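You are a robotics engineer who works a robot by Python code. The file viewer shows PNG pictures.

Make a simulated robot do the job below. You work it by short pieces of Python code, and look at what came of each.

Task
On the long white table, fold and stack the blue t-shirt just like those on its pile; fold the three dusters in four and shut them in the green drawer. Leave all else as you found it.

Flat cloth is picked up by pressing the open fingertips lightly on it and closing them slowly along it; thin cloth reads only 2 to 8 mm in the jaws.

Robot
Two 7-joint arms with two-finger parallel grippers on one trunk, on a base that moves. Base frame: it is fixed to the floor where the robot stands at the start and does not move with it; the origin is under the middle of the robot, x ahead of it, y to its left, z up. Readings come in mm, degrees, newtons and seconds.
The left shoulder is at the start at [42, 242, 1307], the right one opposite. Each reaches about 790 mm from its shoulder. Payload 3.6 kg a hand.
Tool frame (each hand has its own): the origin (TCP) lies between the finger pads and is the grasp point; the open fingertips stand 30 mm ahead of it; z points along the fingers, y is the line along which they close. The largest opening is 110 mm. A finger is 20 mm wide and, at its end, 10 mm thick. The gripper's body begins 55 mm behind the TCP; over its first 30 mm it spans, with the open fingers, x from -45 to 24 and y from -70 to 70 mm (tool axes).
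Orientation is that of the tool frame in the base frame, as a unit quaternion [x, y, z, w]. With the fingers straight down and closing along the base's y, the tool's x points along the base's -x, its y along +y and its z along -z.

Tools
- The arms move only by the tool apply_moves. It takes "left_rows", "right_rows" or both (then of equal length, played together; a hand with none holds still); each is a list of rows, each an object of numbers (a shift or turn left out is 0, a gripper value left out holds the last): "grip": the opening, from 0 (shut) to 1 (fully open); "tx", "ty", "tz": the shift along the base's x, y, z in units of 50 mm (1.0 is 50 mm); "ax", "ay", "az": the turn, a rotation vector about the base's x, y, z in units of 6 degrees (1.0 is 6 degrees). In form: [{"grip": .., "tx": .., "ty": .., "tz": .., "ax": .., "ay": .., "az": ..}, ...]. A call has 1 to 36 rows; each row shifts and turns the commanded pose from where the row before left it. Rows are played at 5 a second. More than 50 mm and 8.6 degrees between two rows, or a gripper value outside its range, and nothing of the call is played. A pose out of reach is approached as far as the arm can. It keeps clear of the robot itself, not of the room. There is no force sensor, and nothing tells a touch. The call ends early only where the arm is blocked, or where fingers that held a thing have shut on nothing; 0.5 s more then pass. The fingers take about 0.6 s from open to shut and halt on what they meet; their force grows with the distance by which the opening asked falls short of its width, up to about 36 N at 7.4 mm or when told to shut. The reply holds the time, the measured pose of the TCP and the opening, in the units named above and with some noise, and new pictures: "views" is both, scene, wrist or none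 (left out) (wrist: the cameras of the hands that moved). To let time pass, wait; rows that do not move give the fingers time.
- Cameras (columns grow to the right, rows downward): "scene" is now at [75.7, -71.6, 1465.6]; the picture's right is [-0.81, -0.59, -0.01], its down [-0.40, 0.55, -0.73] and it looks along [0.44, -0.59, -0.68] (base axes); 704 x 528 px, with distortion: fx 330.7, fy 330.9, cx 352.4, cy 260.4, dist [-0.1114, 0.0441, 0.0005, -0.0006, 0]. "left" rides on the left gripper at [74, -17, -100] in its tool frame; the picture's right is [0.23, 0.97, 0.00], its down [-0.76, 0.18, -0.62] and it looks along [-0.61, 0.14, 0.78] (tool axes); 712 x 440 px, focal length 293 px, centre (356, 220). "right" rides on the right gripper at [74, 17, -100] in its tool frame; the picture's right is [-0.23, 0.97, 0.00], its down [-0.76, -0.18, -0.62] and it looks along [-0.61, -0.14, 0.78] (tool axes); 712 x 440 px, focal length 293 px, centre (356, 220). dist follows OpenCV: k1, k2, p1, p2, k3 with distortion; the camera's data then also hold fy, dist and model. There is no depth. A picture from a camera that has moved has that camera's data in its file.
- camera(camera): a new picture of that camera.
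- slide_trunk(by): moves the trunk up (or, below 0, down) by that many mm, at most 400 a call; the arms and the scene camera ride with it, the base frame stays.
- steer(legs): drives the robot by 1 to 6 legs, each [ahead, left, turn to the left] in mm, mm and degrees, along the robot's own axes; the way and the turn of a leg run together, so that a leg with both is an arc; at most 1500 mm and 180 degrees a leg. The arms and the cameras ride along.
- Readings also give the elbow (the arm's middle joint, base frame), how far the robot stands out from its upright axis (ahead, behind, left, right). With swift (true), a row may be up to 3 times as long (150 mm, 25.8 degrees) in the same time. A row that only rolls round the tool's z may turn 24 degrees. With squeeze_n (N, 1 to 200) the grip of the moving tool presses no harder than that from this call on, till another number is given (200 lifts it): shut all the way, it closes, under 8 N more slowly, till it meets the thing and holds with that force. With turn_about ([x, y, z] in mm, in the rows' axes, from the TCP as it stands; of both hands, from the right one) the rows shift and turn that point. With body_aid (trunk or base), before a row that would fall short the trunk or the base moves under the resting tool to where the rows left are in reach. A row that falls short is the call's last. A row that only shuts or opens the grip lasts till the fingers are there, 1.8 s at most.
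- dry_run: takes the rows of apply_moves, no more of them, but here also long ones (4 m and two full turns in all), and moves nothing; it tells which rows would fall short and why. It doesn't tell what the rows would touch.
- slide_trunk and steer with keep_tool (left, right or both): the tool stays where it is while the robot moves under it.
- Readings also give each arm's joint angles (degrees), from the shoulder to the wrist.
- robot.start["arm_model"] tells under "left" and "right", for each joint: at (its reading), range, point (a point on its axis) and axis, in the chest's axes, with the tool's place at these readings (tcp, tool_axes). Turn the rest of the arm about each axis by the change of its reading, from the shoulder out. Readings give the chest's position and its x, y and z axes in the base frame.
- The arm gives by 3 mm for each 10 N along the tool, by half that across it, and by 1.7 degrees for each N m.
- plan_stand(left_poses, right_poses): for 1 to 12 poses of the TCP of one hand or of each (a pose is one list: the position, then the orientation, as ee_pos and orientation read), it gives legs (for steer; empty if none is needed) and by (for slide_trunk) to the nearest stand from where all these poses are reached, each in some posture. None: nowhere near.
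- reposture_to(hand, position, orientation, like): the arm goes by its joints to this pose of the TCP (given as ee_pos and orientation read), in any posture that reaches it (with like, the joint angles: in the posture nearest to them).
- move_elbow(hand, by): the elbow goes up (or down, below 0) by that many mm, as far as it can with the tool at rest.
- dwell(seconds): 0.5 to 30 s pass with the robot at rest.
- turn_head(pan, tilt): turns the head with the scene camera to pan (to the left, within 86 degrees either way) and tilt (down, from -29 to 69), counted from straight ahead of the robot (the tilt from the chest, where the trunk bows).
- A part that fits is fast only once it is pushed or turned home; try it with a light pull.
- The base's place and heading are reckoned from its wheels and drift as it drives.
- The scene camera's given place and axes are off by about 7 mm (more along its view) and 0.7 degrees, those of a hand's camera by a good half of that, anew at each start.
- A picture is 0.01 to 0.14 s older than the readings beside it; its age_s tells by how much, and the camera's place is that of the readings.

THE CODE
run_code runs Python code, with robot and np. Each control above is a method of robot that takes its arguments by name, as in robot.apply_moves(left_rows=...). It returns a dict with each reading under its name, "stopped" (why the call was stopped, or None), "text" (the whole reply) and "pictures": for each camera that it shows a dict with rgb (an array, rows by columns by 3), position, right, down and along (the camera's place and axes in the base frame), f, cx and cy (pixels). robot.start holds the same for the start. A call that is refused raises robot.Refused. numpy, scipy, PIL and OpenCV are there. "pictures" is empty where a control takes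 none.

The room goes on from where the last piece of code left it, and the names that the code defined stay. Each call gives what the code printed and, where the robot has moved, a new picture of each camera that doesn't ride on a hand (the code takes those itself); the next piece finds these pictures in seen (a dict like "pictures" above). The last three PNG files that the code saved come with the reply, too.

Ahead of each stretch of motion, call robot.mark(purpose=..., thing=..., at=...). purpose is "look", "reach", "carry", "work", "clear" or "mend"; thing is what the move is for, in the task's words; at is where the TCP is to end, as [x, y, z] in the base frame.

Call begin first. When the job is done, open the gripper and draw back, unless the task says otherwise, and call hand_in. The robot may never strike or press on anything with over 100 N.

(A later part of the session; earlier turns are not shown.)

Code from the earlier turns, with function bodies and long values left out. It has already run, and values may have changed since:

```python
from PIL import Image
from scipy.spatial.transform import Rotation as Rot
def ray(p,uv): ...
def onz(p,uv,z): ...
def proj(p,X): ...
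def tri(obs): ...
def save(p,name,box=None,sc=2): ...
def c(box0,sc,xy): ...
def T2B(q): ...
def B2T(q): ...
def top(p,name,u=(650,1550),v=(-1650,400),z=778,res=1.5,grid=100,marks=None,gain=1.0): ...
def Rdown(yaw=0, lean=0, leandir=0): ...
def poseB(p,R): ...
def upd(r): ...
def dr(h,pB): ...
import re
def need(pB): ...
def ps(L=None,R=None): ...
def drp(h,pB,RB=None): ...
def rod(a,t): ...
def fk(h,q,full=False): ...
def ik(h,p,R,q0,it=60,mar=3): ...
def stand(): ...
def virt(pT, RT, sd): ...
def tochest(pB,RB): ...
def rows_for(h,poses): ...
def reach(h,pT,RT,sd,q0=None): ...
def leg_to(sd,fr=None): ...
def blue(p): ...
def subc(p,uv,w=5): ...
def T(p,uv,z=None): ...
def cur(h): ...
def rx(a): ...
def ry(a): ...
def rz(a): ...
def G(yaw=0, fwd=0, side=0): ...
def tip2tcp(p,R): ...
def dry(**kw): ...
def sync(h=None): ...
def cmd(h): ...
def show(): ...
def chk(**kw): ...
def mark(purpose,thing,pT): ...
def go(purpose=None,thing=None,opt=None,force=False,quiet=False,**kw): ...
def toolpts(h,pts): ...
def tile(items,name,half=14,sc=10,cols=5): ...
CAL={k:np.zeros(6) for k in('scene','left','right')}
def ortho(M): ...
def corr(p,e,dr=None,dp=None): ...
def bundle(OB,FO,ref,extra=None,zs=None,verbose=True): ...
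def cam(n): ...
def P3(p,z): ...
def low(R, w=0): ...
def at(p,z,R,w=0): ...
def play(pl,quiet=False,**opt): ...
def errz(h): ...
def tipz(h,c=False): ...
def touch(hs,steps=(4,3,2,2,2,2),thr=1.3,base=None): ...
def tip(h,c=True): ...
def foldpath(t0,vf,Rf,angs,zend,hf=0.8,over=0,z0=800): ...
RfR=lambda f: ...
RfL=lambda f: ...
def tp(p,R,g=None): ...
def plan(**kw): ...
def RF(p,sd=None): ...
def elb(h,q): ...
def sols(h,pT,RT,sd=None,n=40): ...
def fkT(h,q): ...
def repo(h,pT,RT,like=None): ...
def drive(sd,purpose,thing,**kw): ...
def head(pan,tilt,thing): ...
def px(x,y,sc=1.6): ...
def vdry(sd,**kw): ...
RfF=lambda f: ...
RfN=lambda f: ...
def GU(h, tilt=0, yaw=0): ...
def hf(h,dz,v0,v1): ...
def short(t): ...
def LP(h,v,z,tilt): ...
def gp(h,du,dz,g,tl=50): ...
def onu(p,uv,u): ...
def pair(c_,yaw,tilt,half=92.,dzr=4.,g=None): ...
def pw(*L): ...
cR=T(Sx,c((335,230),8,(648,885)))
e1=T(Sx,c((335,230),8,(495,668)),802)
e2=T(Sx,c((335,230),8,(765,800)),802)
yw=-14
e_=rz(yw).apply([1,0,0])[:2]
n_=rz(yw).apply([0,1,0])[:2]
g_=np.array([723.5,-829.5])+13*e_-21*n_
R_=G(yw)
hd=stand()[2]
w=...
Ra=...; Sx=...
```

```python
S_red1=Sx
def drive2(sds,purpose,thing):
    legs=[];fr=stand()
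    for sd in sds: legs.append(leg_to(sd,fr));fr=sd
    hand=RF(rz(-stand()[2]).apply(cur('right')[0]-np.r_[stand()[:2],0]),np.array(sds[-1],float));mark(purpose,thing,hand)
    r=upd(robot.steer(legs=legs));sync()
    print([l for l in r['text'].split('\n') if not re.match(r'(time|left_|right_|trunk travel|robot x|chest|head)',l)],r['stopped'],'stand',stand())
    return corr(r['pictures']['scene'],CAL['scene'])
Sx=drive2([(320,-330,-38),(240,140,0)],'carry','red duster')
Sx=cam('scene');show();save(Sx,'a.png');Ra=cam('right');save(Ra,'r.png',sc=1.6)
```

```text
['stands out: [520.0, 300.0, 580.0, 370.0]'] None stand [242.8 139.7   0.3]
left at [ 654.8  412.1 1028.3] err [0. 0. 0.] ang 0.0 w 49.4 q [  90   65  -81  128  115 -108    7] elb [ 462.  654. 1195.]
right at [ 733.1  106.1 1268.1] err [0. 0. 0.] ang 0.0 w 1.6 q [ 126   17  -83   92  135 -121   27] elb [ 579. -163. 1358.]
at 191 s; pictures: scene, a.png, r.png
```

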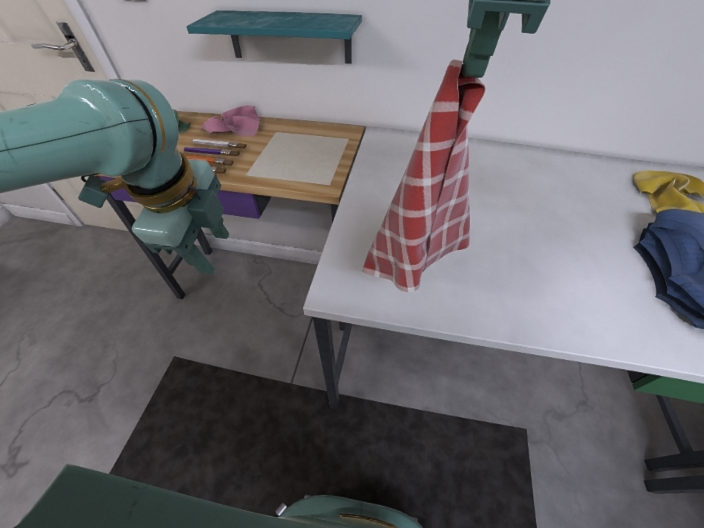

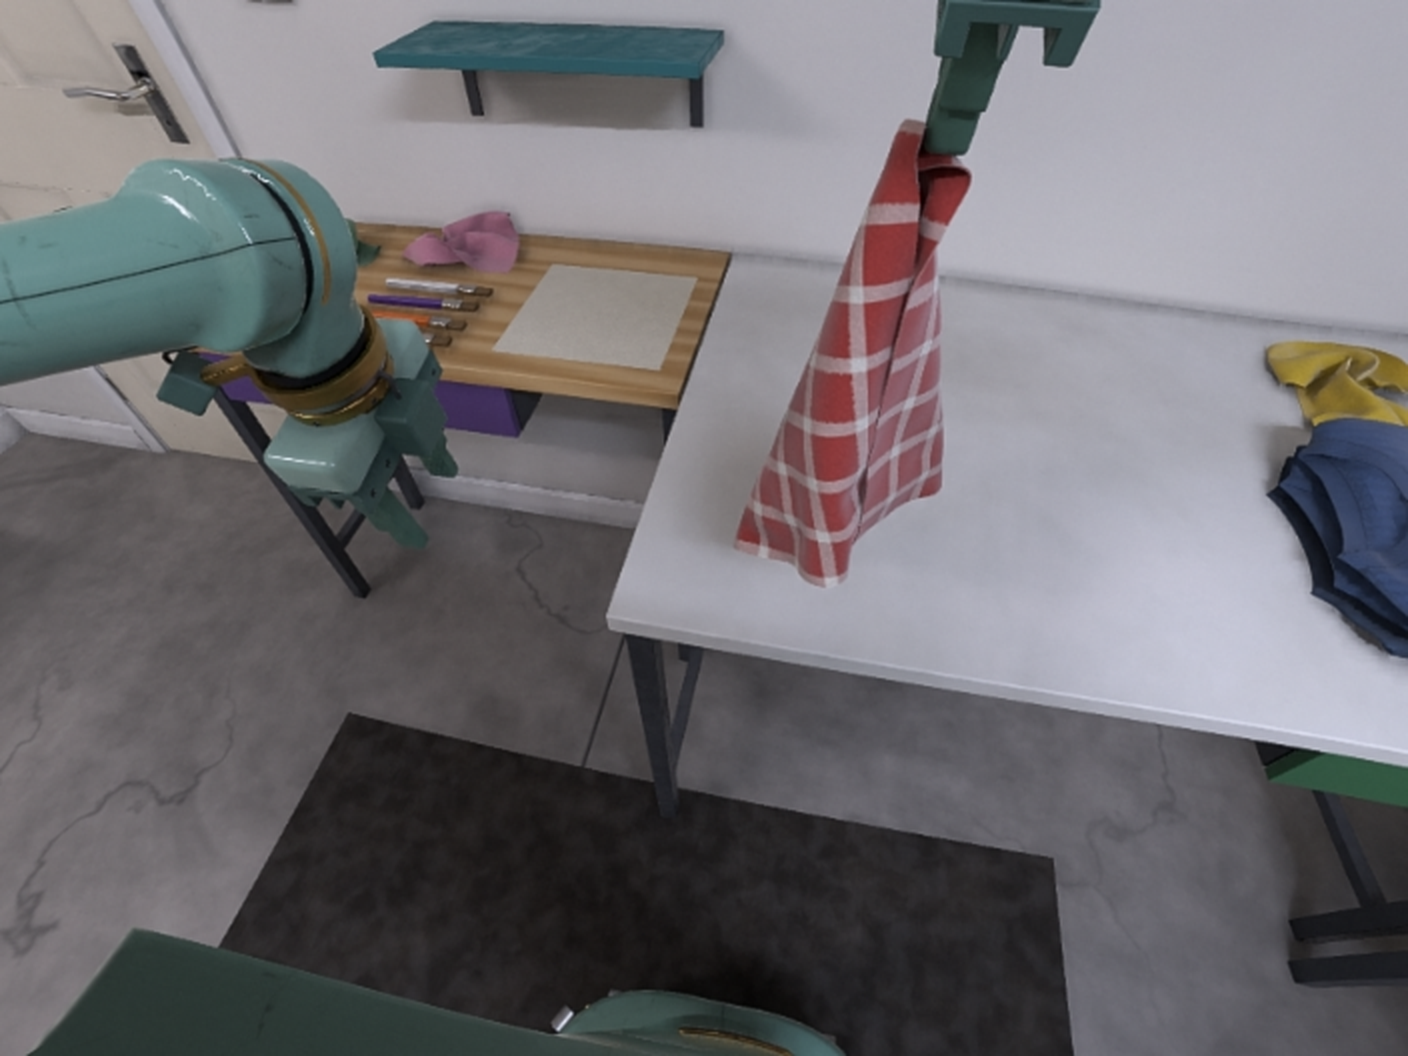

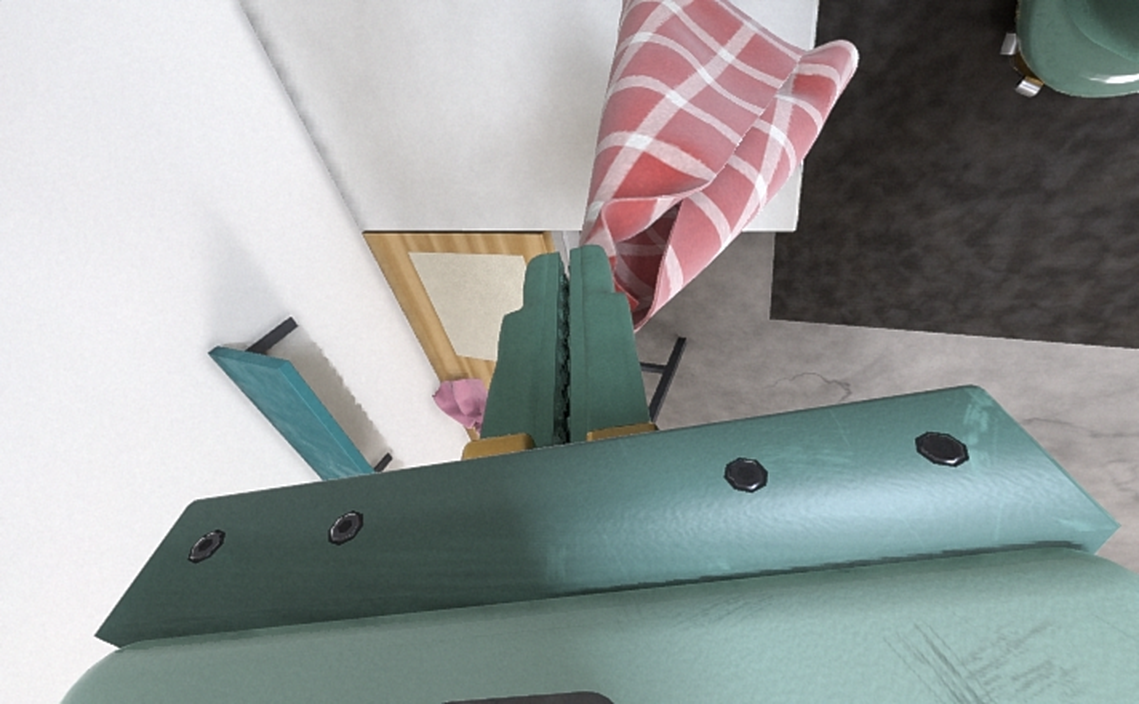

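```python
S_a=Sx
Rp=rx(-75)*GU('left')
if go('reach','red duster',left=[tp([720,330,975],Rp,50)]):
    Sx=cam('scene');La=cam('left');save(La,'l.png',sc=1.8);save(Sx,'a.png',(300,40,520,320),4)
```

```text
left at [720.4 357.8 983.5] err [ 0.4 -1.2  0.7] ang 0.1 w 49.4 q [ 48  56 -52  86 164 -79 -68] elb [ 448.  627. 1074.]
right at [ 732.9  107.3 1268.2] err [-0.2  1.2  0.1] ang 0.0 w 1.6 q [ 126   17  -83   92  135 -121   27] elb [ 578. -162. 1358.]
at 197 s; pictures: scene, l.png, a.png
```

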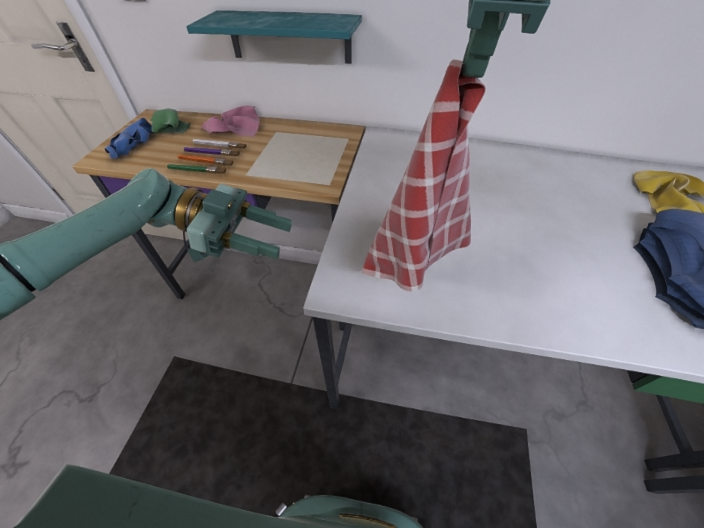

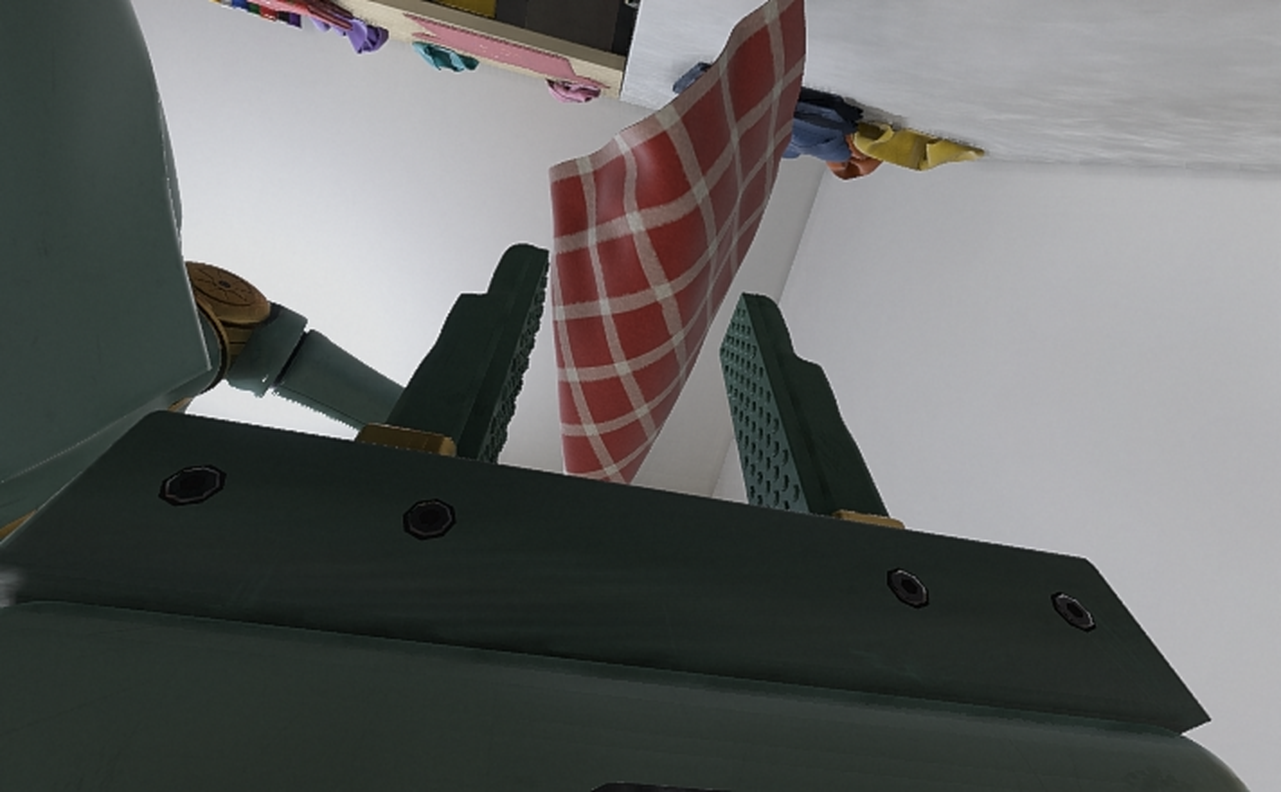

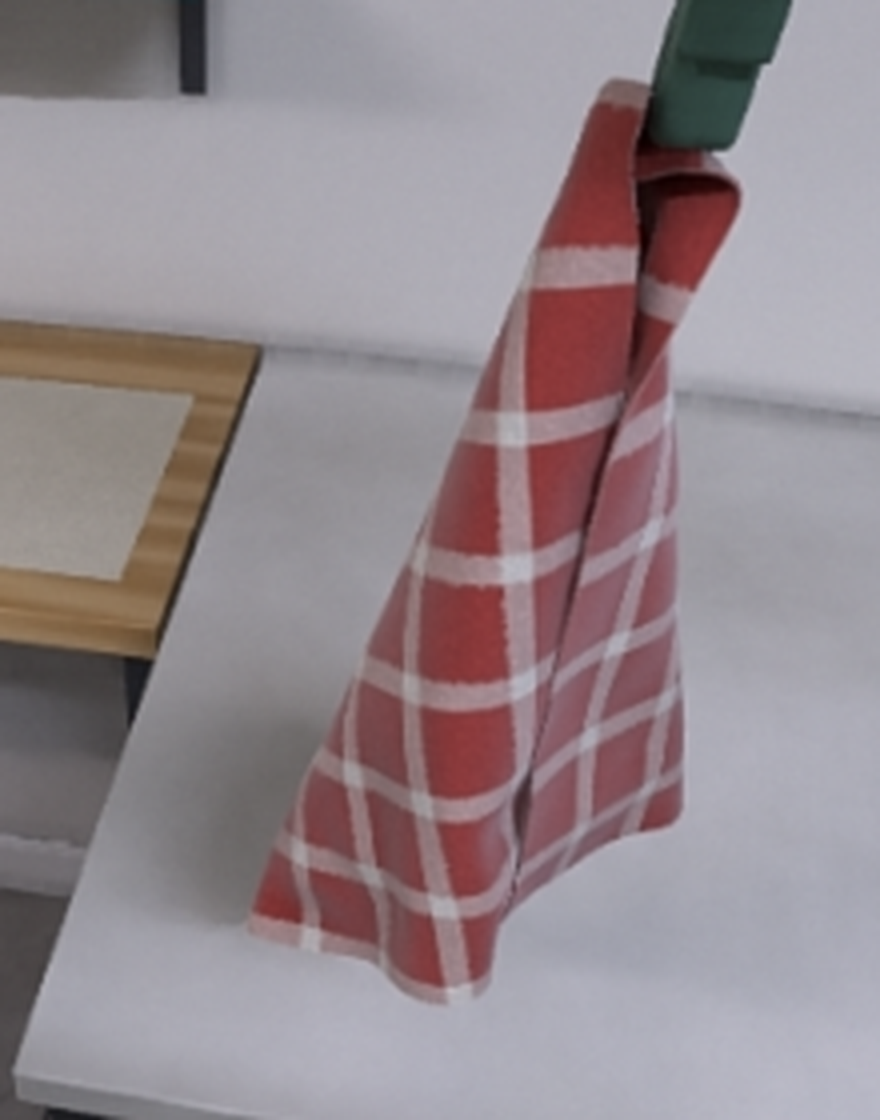

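```python
show()
import inspect
Sx=cam('scene'); La=cam('left'); Ra=cam('right')
save(Sx,'s.png',None,1.6); save(La,'l.png',None,1.6); save(Ra,'r.png',None,1.6)
```

```text
left at [720.4 357.8 983.5] err [ 0.4 -1.2  0.7] ang 0.1 w 49.4 q [ 48  56 -52  86 164 -79 -68] elb [ 448.  627. 1074.]
right at [ 732.9  107.3 1268.2] err [-0.2  1.2  0.1] ang 0.0 w 1.6 q [ 126   17  -83   92  135 -121   27] elb [ 578. -162. 1358.]
at 197 s; pictures: s.png, l.png, r.png
```

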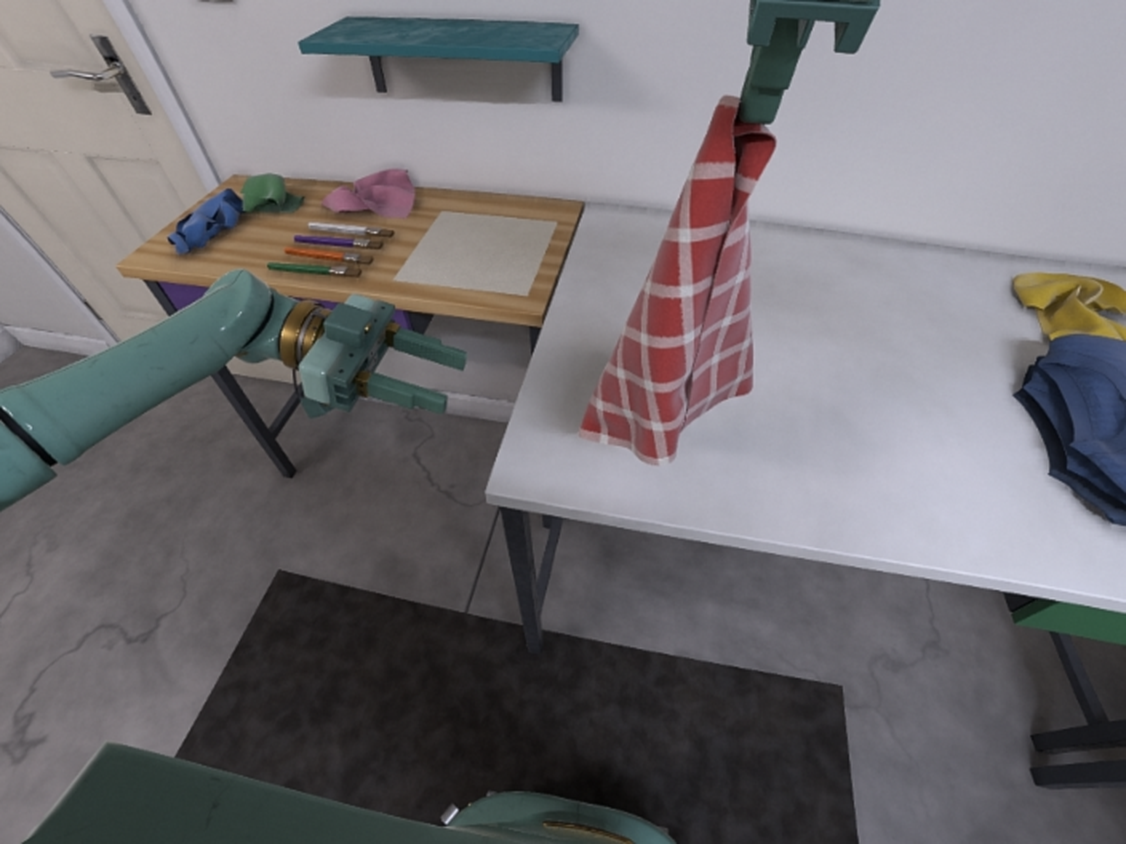

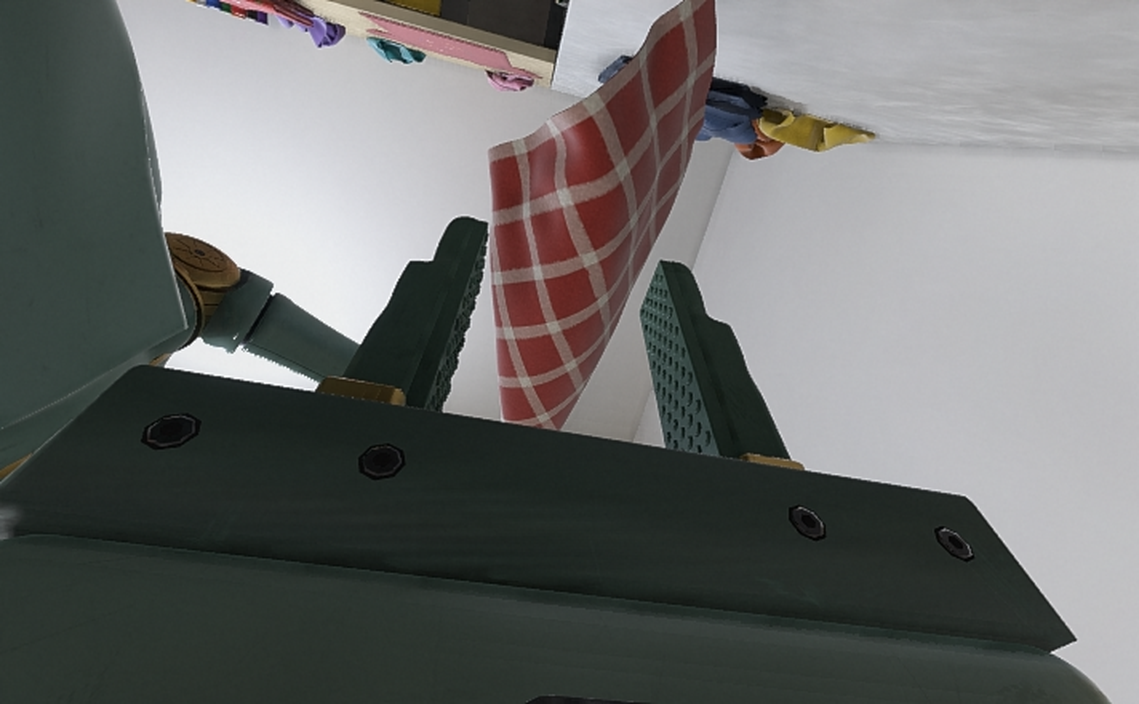

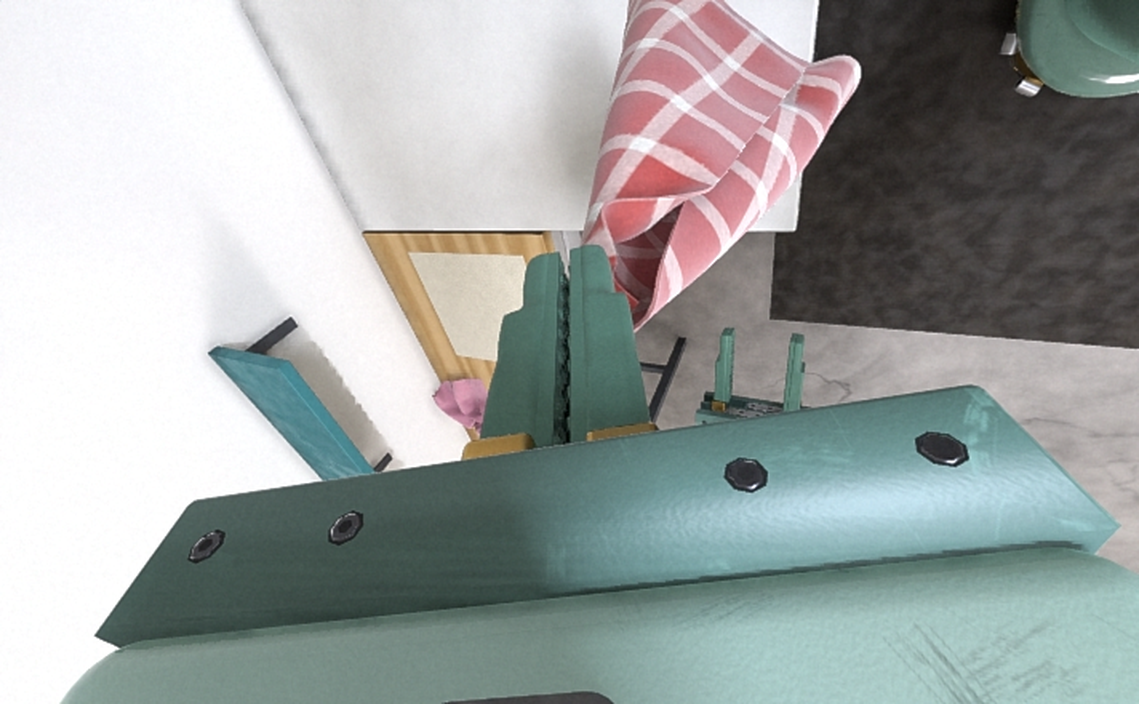

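```python
save(Sx,'s.png',(340,40,510,310),4.5); save(Ra,'r.png',(330,0,570,230),4.5)
Lb=dict(La); 
Image.fromarray(La['rgb'][::-1,::-1]).crop((230,150,440,440)).resize((840,1160),Image.LANCZOS).save('l.png')
```

```text
at 197 s; pictures: s.png, r.png, l.png
```

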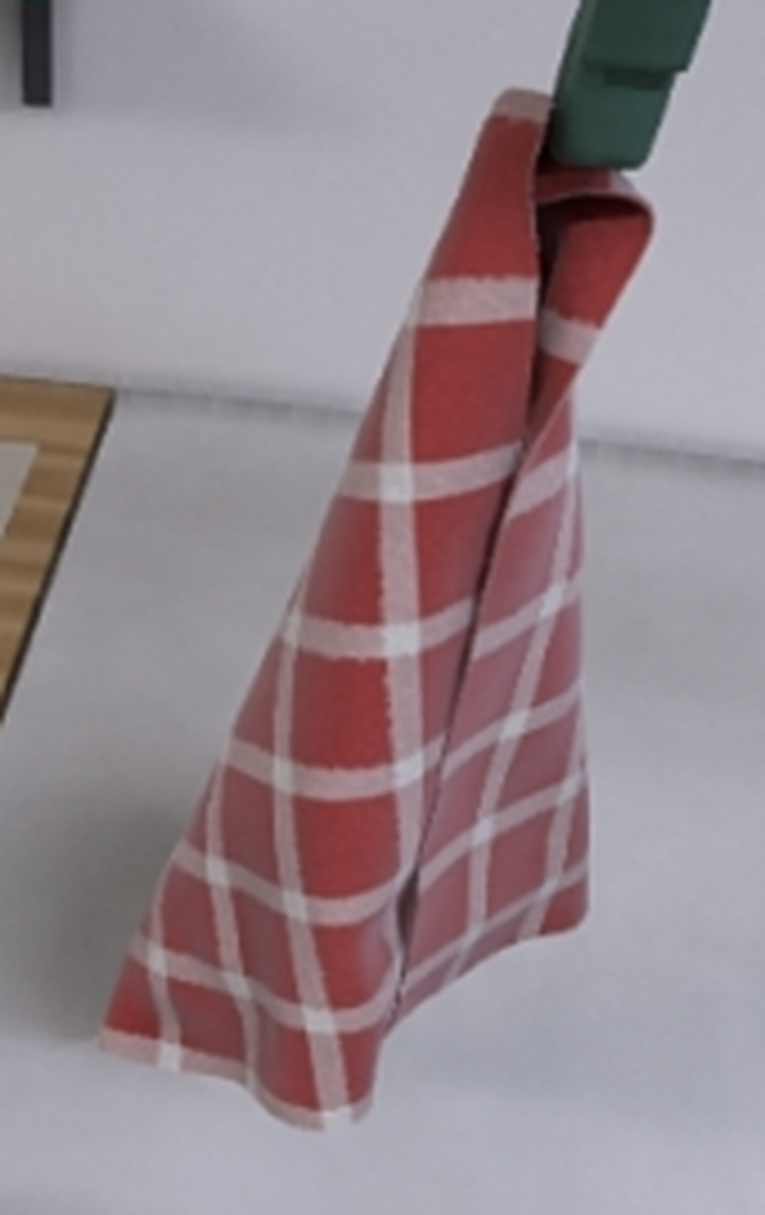

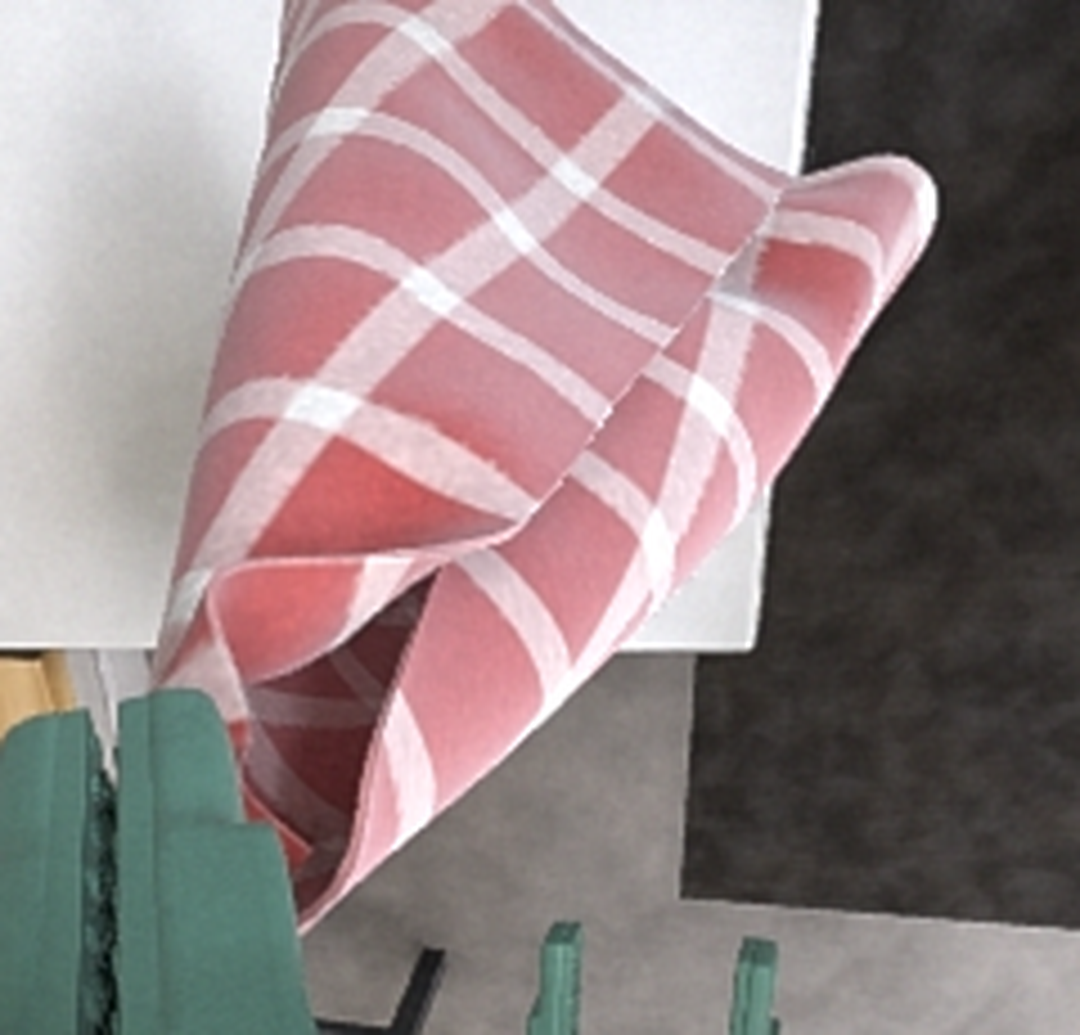

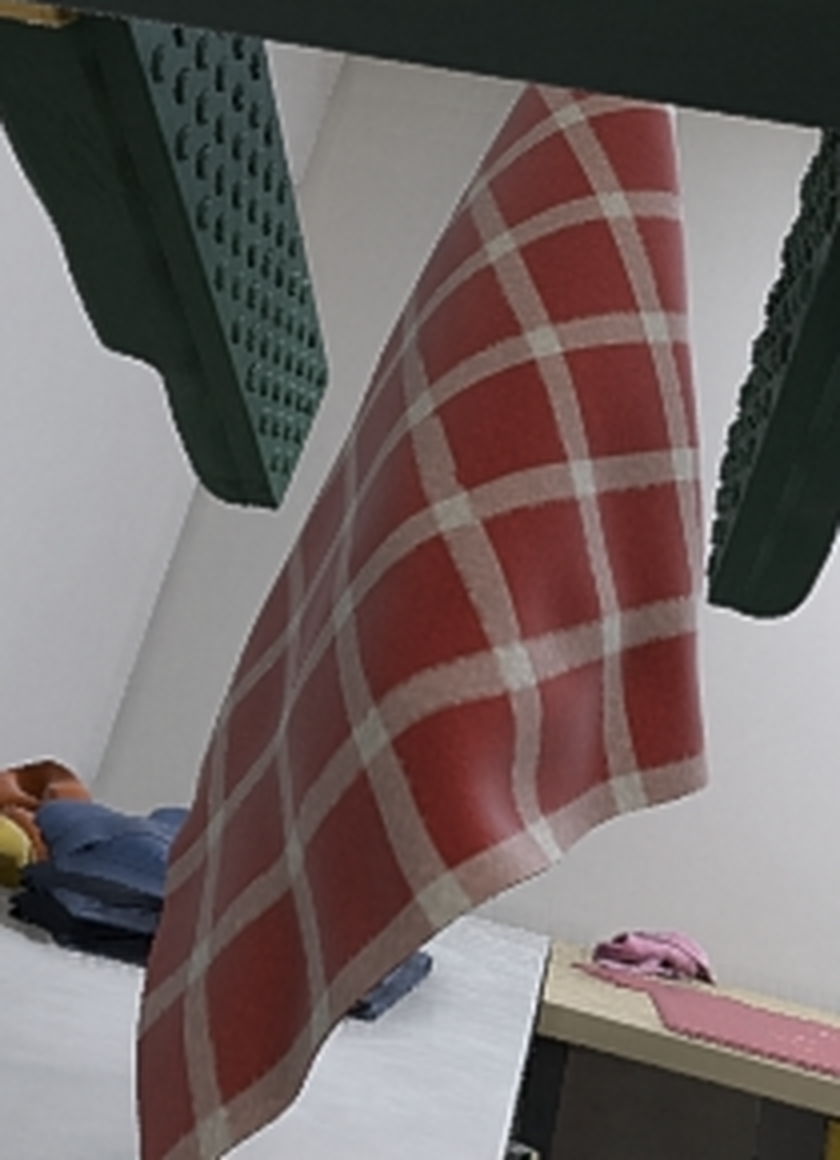

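```python
cs=lambda x,y:c((340,40),4.5,(x,y))
cr=lambda x,y:c((330,0),4.5,(x,y))
def cl(x,y):
    a=c((230,150),4,(x,y));return (711-a[0],439-a[1])
def t3(*o):
    X,e=tri(list(o));return np.round(B2T(X)),e
print('P',t3((Sx,cs(335,1125)),(Ra,cr(930,205)),(La,cl(708,782))))
print('P stripe',t3((Sx,cs(340,1115)),(Ra,cr(925,210))))
print('D',t3((Sx,cs(388,1035)),(Ra,cr(785,190))))
print('hem s2',t3((Sx,cs(252,1080)),(La,cl(628,792))))
print('hem s3',t3((Sx,cs(170,1058)),(La,cl(545,840))))
print('s1 x5',t3((Sx,cs(318,1020)),(Ra,cr(885,285))))
print('s1 x4',t3((Sx,cs(297,908)),(Ra,cr(825,385))))
print('D s1 hem',t3((Sx,cs(462,970)),(Ra,cr(640,100))))
print('edge',t3((Sx,cs(425,880)),(Ra,cr(722,265))), t3((Sx,cs(445,770)),(Ra,cr(675,333))))
print(tip('right'),tip('left'))
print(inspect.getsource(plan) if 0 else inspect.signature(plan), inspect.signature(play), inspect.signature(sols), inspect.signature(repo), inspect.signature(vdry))
for h in('left','right'):
    print(h,[j['range'] for j in robot.start['arm_model'][h]['joints']] if 'joints' in robot.start['arm_model'][h] else robot.start['arm_model'][h].keys())
```

```text
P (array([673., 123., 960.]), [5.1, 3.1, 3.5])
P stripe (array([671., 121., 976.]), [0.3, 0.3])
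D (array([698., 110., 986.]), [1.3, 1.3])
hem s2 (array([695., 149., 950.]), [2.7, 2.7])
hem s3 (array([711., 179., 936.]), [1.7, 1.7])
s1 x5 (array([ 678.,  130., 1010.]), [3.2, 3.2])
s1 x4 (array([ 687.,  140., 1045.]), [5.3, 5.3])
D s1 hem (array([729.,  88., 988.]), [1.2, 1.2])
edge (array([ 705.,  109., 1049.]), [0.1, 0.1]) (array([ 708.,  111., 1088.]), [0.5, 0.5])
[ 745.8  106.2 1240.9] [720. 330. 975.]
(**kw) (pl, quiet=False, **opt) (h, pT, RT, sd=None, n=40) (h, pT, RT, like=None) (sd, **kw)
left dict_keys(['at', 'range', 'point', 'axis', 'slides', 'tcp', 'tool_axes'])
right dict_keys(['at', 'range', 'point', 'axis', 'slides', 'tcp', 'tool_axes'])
at 197 s; pictures: none, as the robot has not moved
```

```python
pR,RR=cmd('right')[:2]
R2=RR*Rot.from_rotvec([0,0,np.radians(90)])
print((R2*RR.inv()).as_rotvec(degrees=True))
print(chk(right=[(pR,R2,None)]))
go('carry','red duster: turn its corner to the left hand',right=[(pR,R2,None)],astep=7)
robot.dwell(seconds=0.5)
Sx=cam('scene'); La=cam('left'); Ra=cam('right')
save(Sx,'s.png',(300,30,560,310),4); save(Ra,'r.png',None,1.6)
Image.fromarray(La['rgb'][::-1,::-1]).resize((1424,880),Image.LANCZOS).save('l.png')
```

```text
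[ 38.2   0.3 -81.5]
('every row is in reach', 13)
left at [720.2 358.  983.6] err [ 0.2 -1.   0.8] ang 0.2 w 49.4 q [ 48  56 -52  86 164 -79 -68] elb [ 446.  627. 1074.]
right at [ 732.7  106.9 1268.8] err [-0.4  0.7  0.7] ang 0.4 w 1.6 q [ 141   16 -103   92  138  -99  103] elb [ 538. -160. 1416.]
at 202 s; pictures: scene, s.png, r.png, l.png
```

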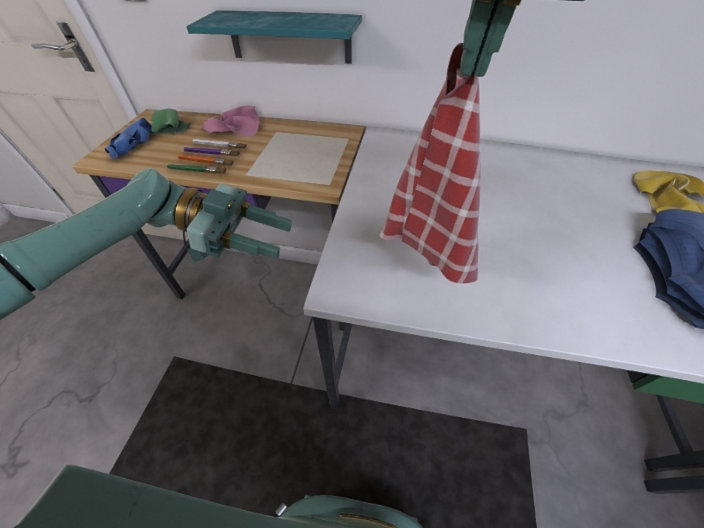

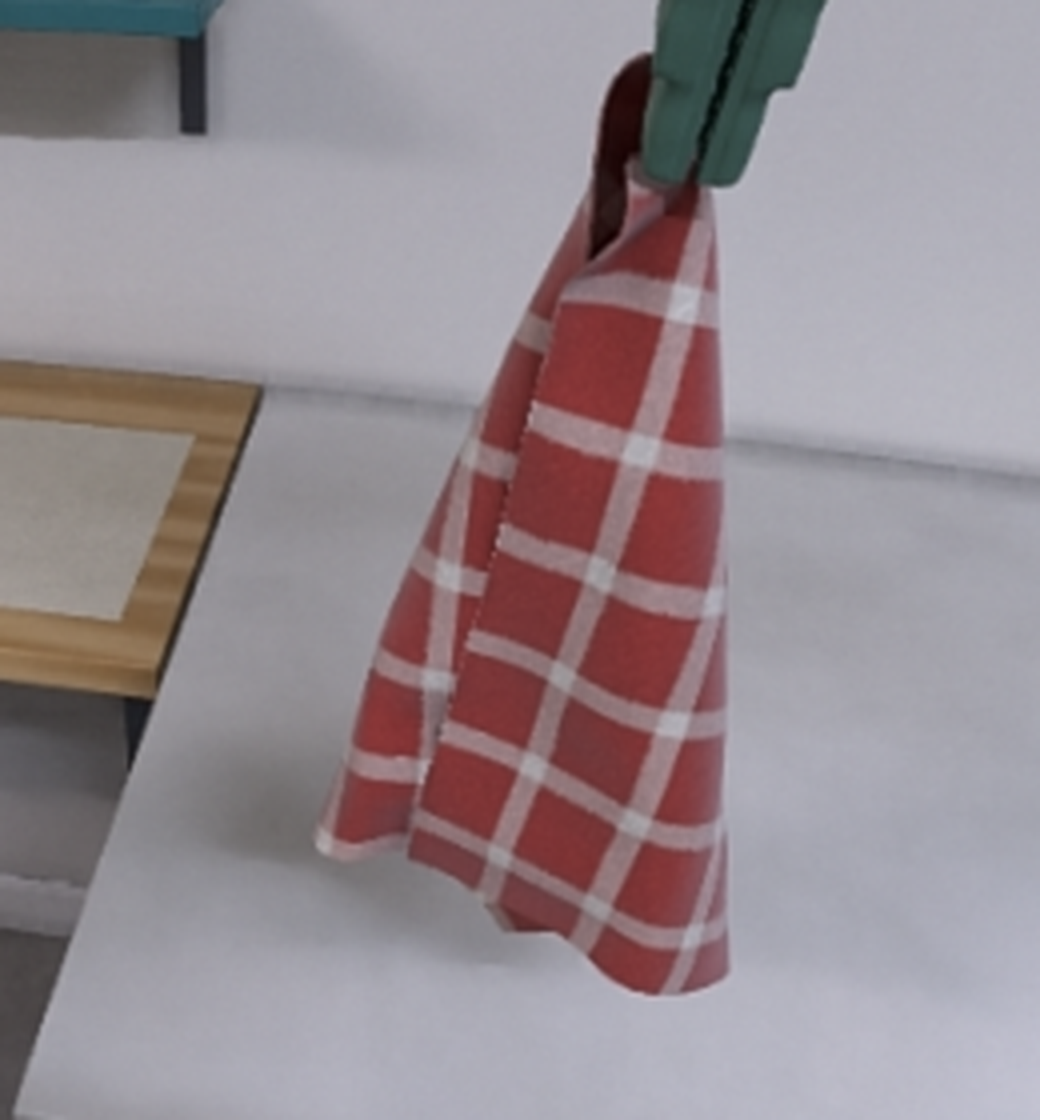

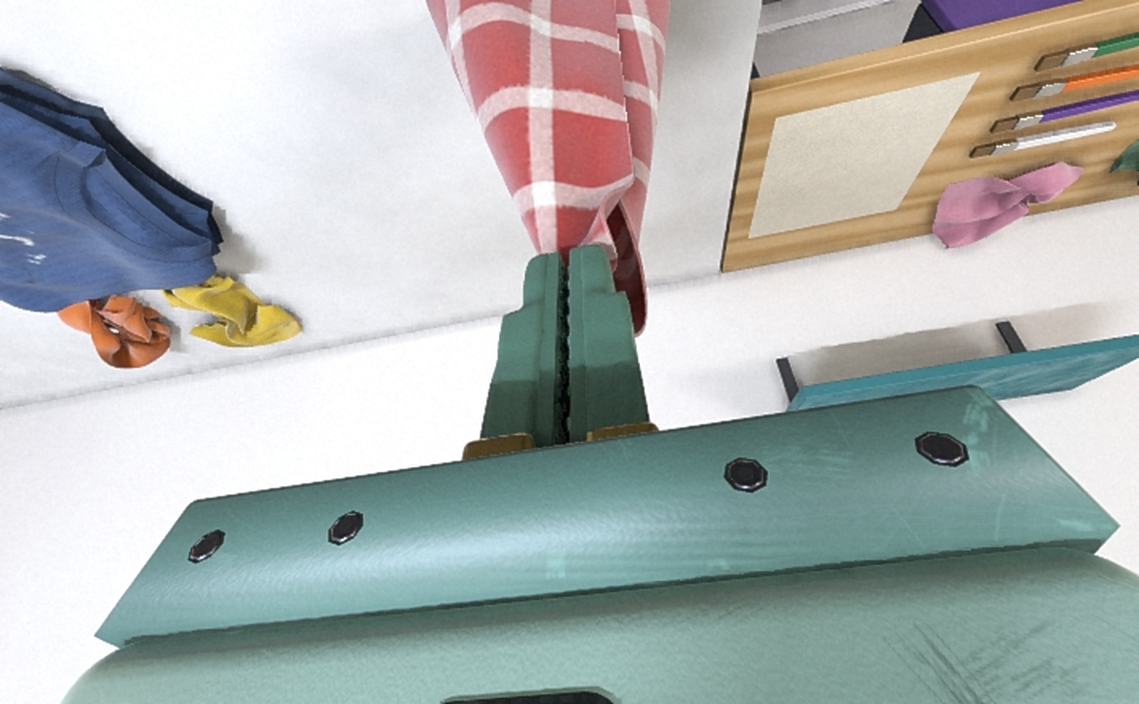

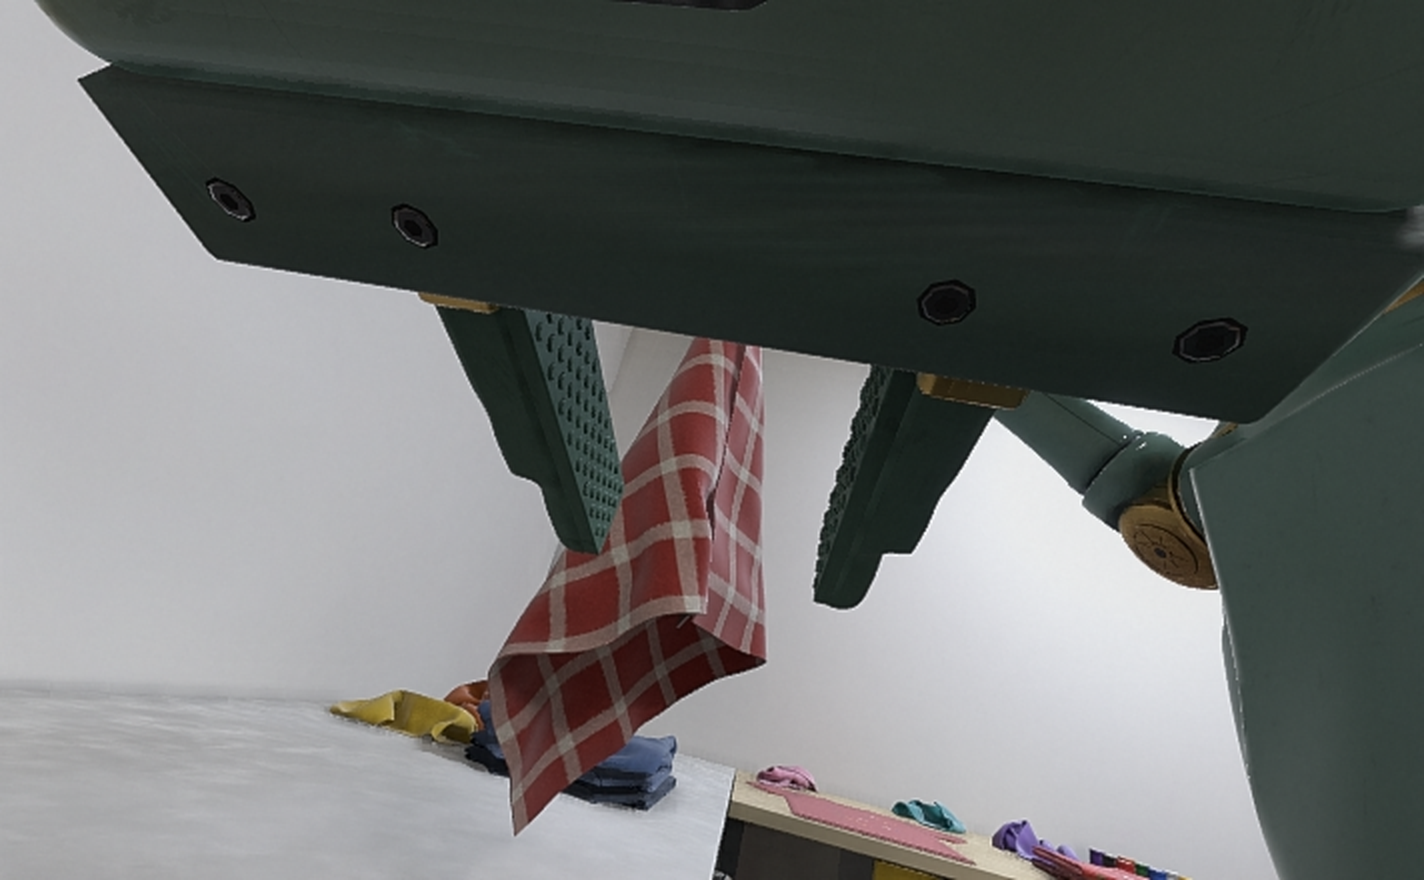

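```python
im=Image.fromarray(np.clip(255*(La['rgb'][::-1,::-1]/255.)**0.65,0,255).astype(np.uint8)); im.crop((235,230,395,425)).resize((960,1170),Image.LANCZOS).save('l.png')
cs=lambda x,y:c((300,30),4,(x,y))
def cl(x,y):
    a=c((0,0),2,(x,y));return (711-a[0],439-a[1])
print('P',t3((Sx,cs(320,850)),(La,cl(695,612))))
print('D',t3((Sx,cs(408,858)),(La,cl(694,621))))
print('Q',t3((Sx,cs(728,975)),(La,cl(766,661))))
print('D1',t3((Sx,cs(485,898)),(La,cl(725,643))))
print('C',t3((Sx,cs(505,930)),(La,cl(515,835))))
```

```text
P (array([740., 182., 979.]), [3.6, 3.6])
D (array([743., 148., 978.]), [3.5, 3.5])
Q (array([704.,  28., 977.]), [7.7, 7.7])
D1 (array([728., 117., 974.]), [5.9, 5.9])
C (array([820.,  94., 853.]), [4.8, 4.8])
at 202 s; pictures: l.png
```

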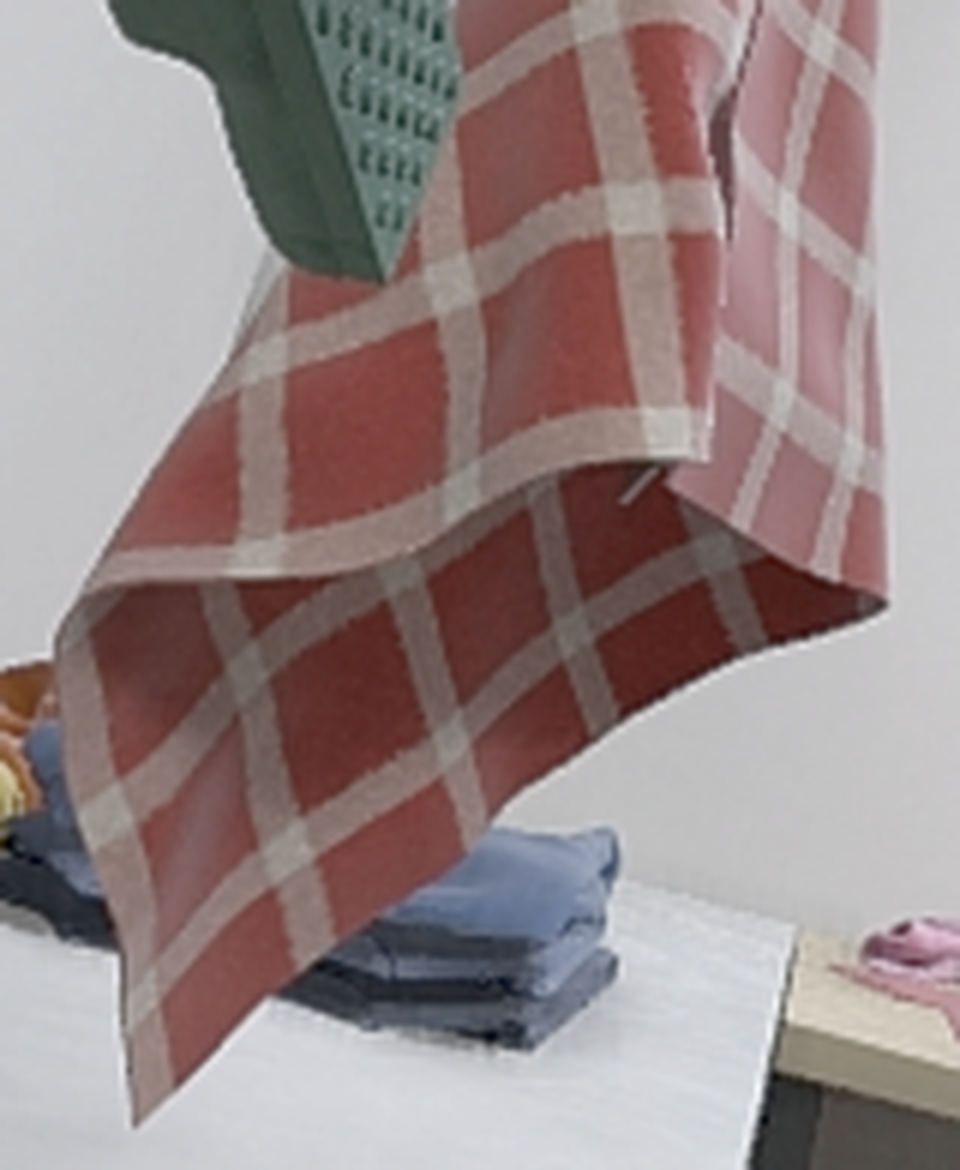

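```python
RL=rz(22)*rx(-78)*GU('left')
d=RL.apply([0,0,1]);up=-RL.apply([1,0,0]);print(d,up)
P=np.array([740,182,979.])
tgt=P+20*d+15*up
print(chk(left=[tp(tgt-65*d,RL,46),tp(tgt,RL,46)]))
go('reach','red duster: second corner',left=[tp(tgt-65*d,RL,46)])
Sx=cam('scene'); Lb=cam('left')
save(Sx,'s.png',(280,130,500,310),4.5)
def flip(p,name,box=None,sc=2,gam=0.7):
    im=Image.fromarray(np.clip(255*(p['rgb'][::-1,::-1]/255.)**gam,0,255).astype(np.uint8))
    if box: im=im.crop(box)
    im.resize((int(im.width*sc),int(im.height*sc)),Image.LANCZOS).save(name)
flip(Lb,'l.png',(200,130,480,440),3.5)
```

```text
[ 0.4 -0.9 -0.2] [ 0.1 -0.2  1. ]
('every row is in reach', 6)
left at [ 713.   246.6 1010.9] err [-0.6 -0.5  1.6] ang 0.2 w 46.4 q [ 42  54 -52 114 119 -27 -48] elb [ 435.  620. 1051.]
right at [ 732.4  107.4 1268.3] err [-0.8  1.3  0.2] ang 0.2 w 1.6 q [ 141   16 -103   92  138  -99  103] elb [ 537. -159. 1417.]
at 204 s; pictures: scene, s.png, l.png
```

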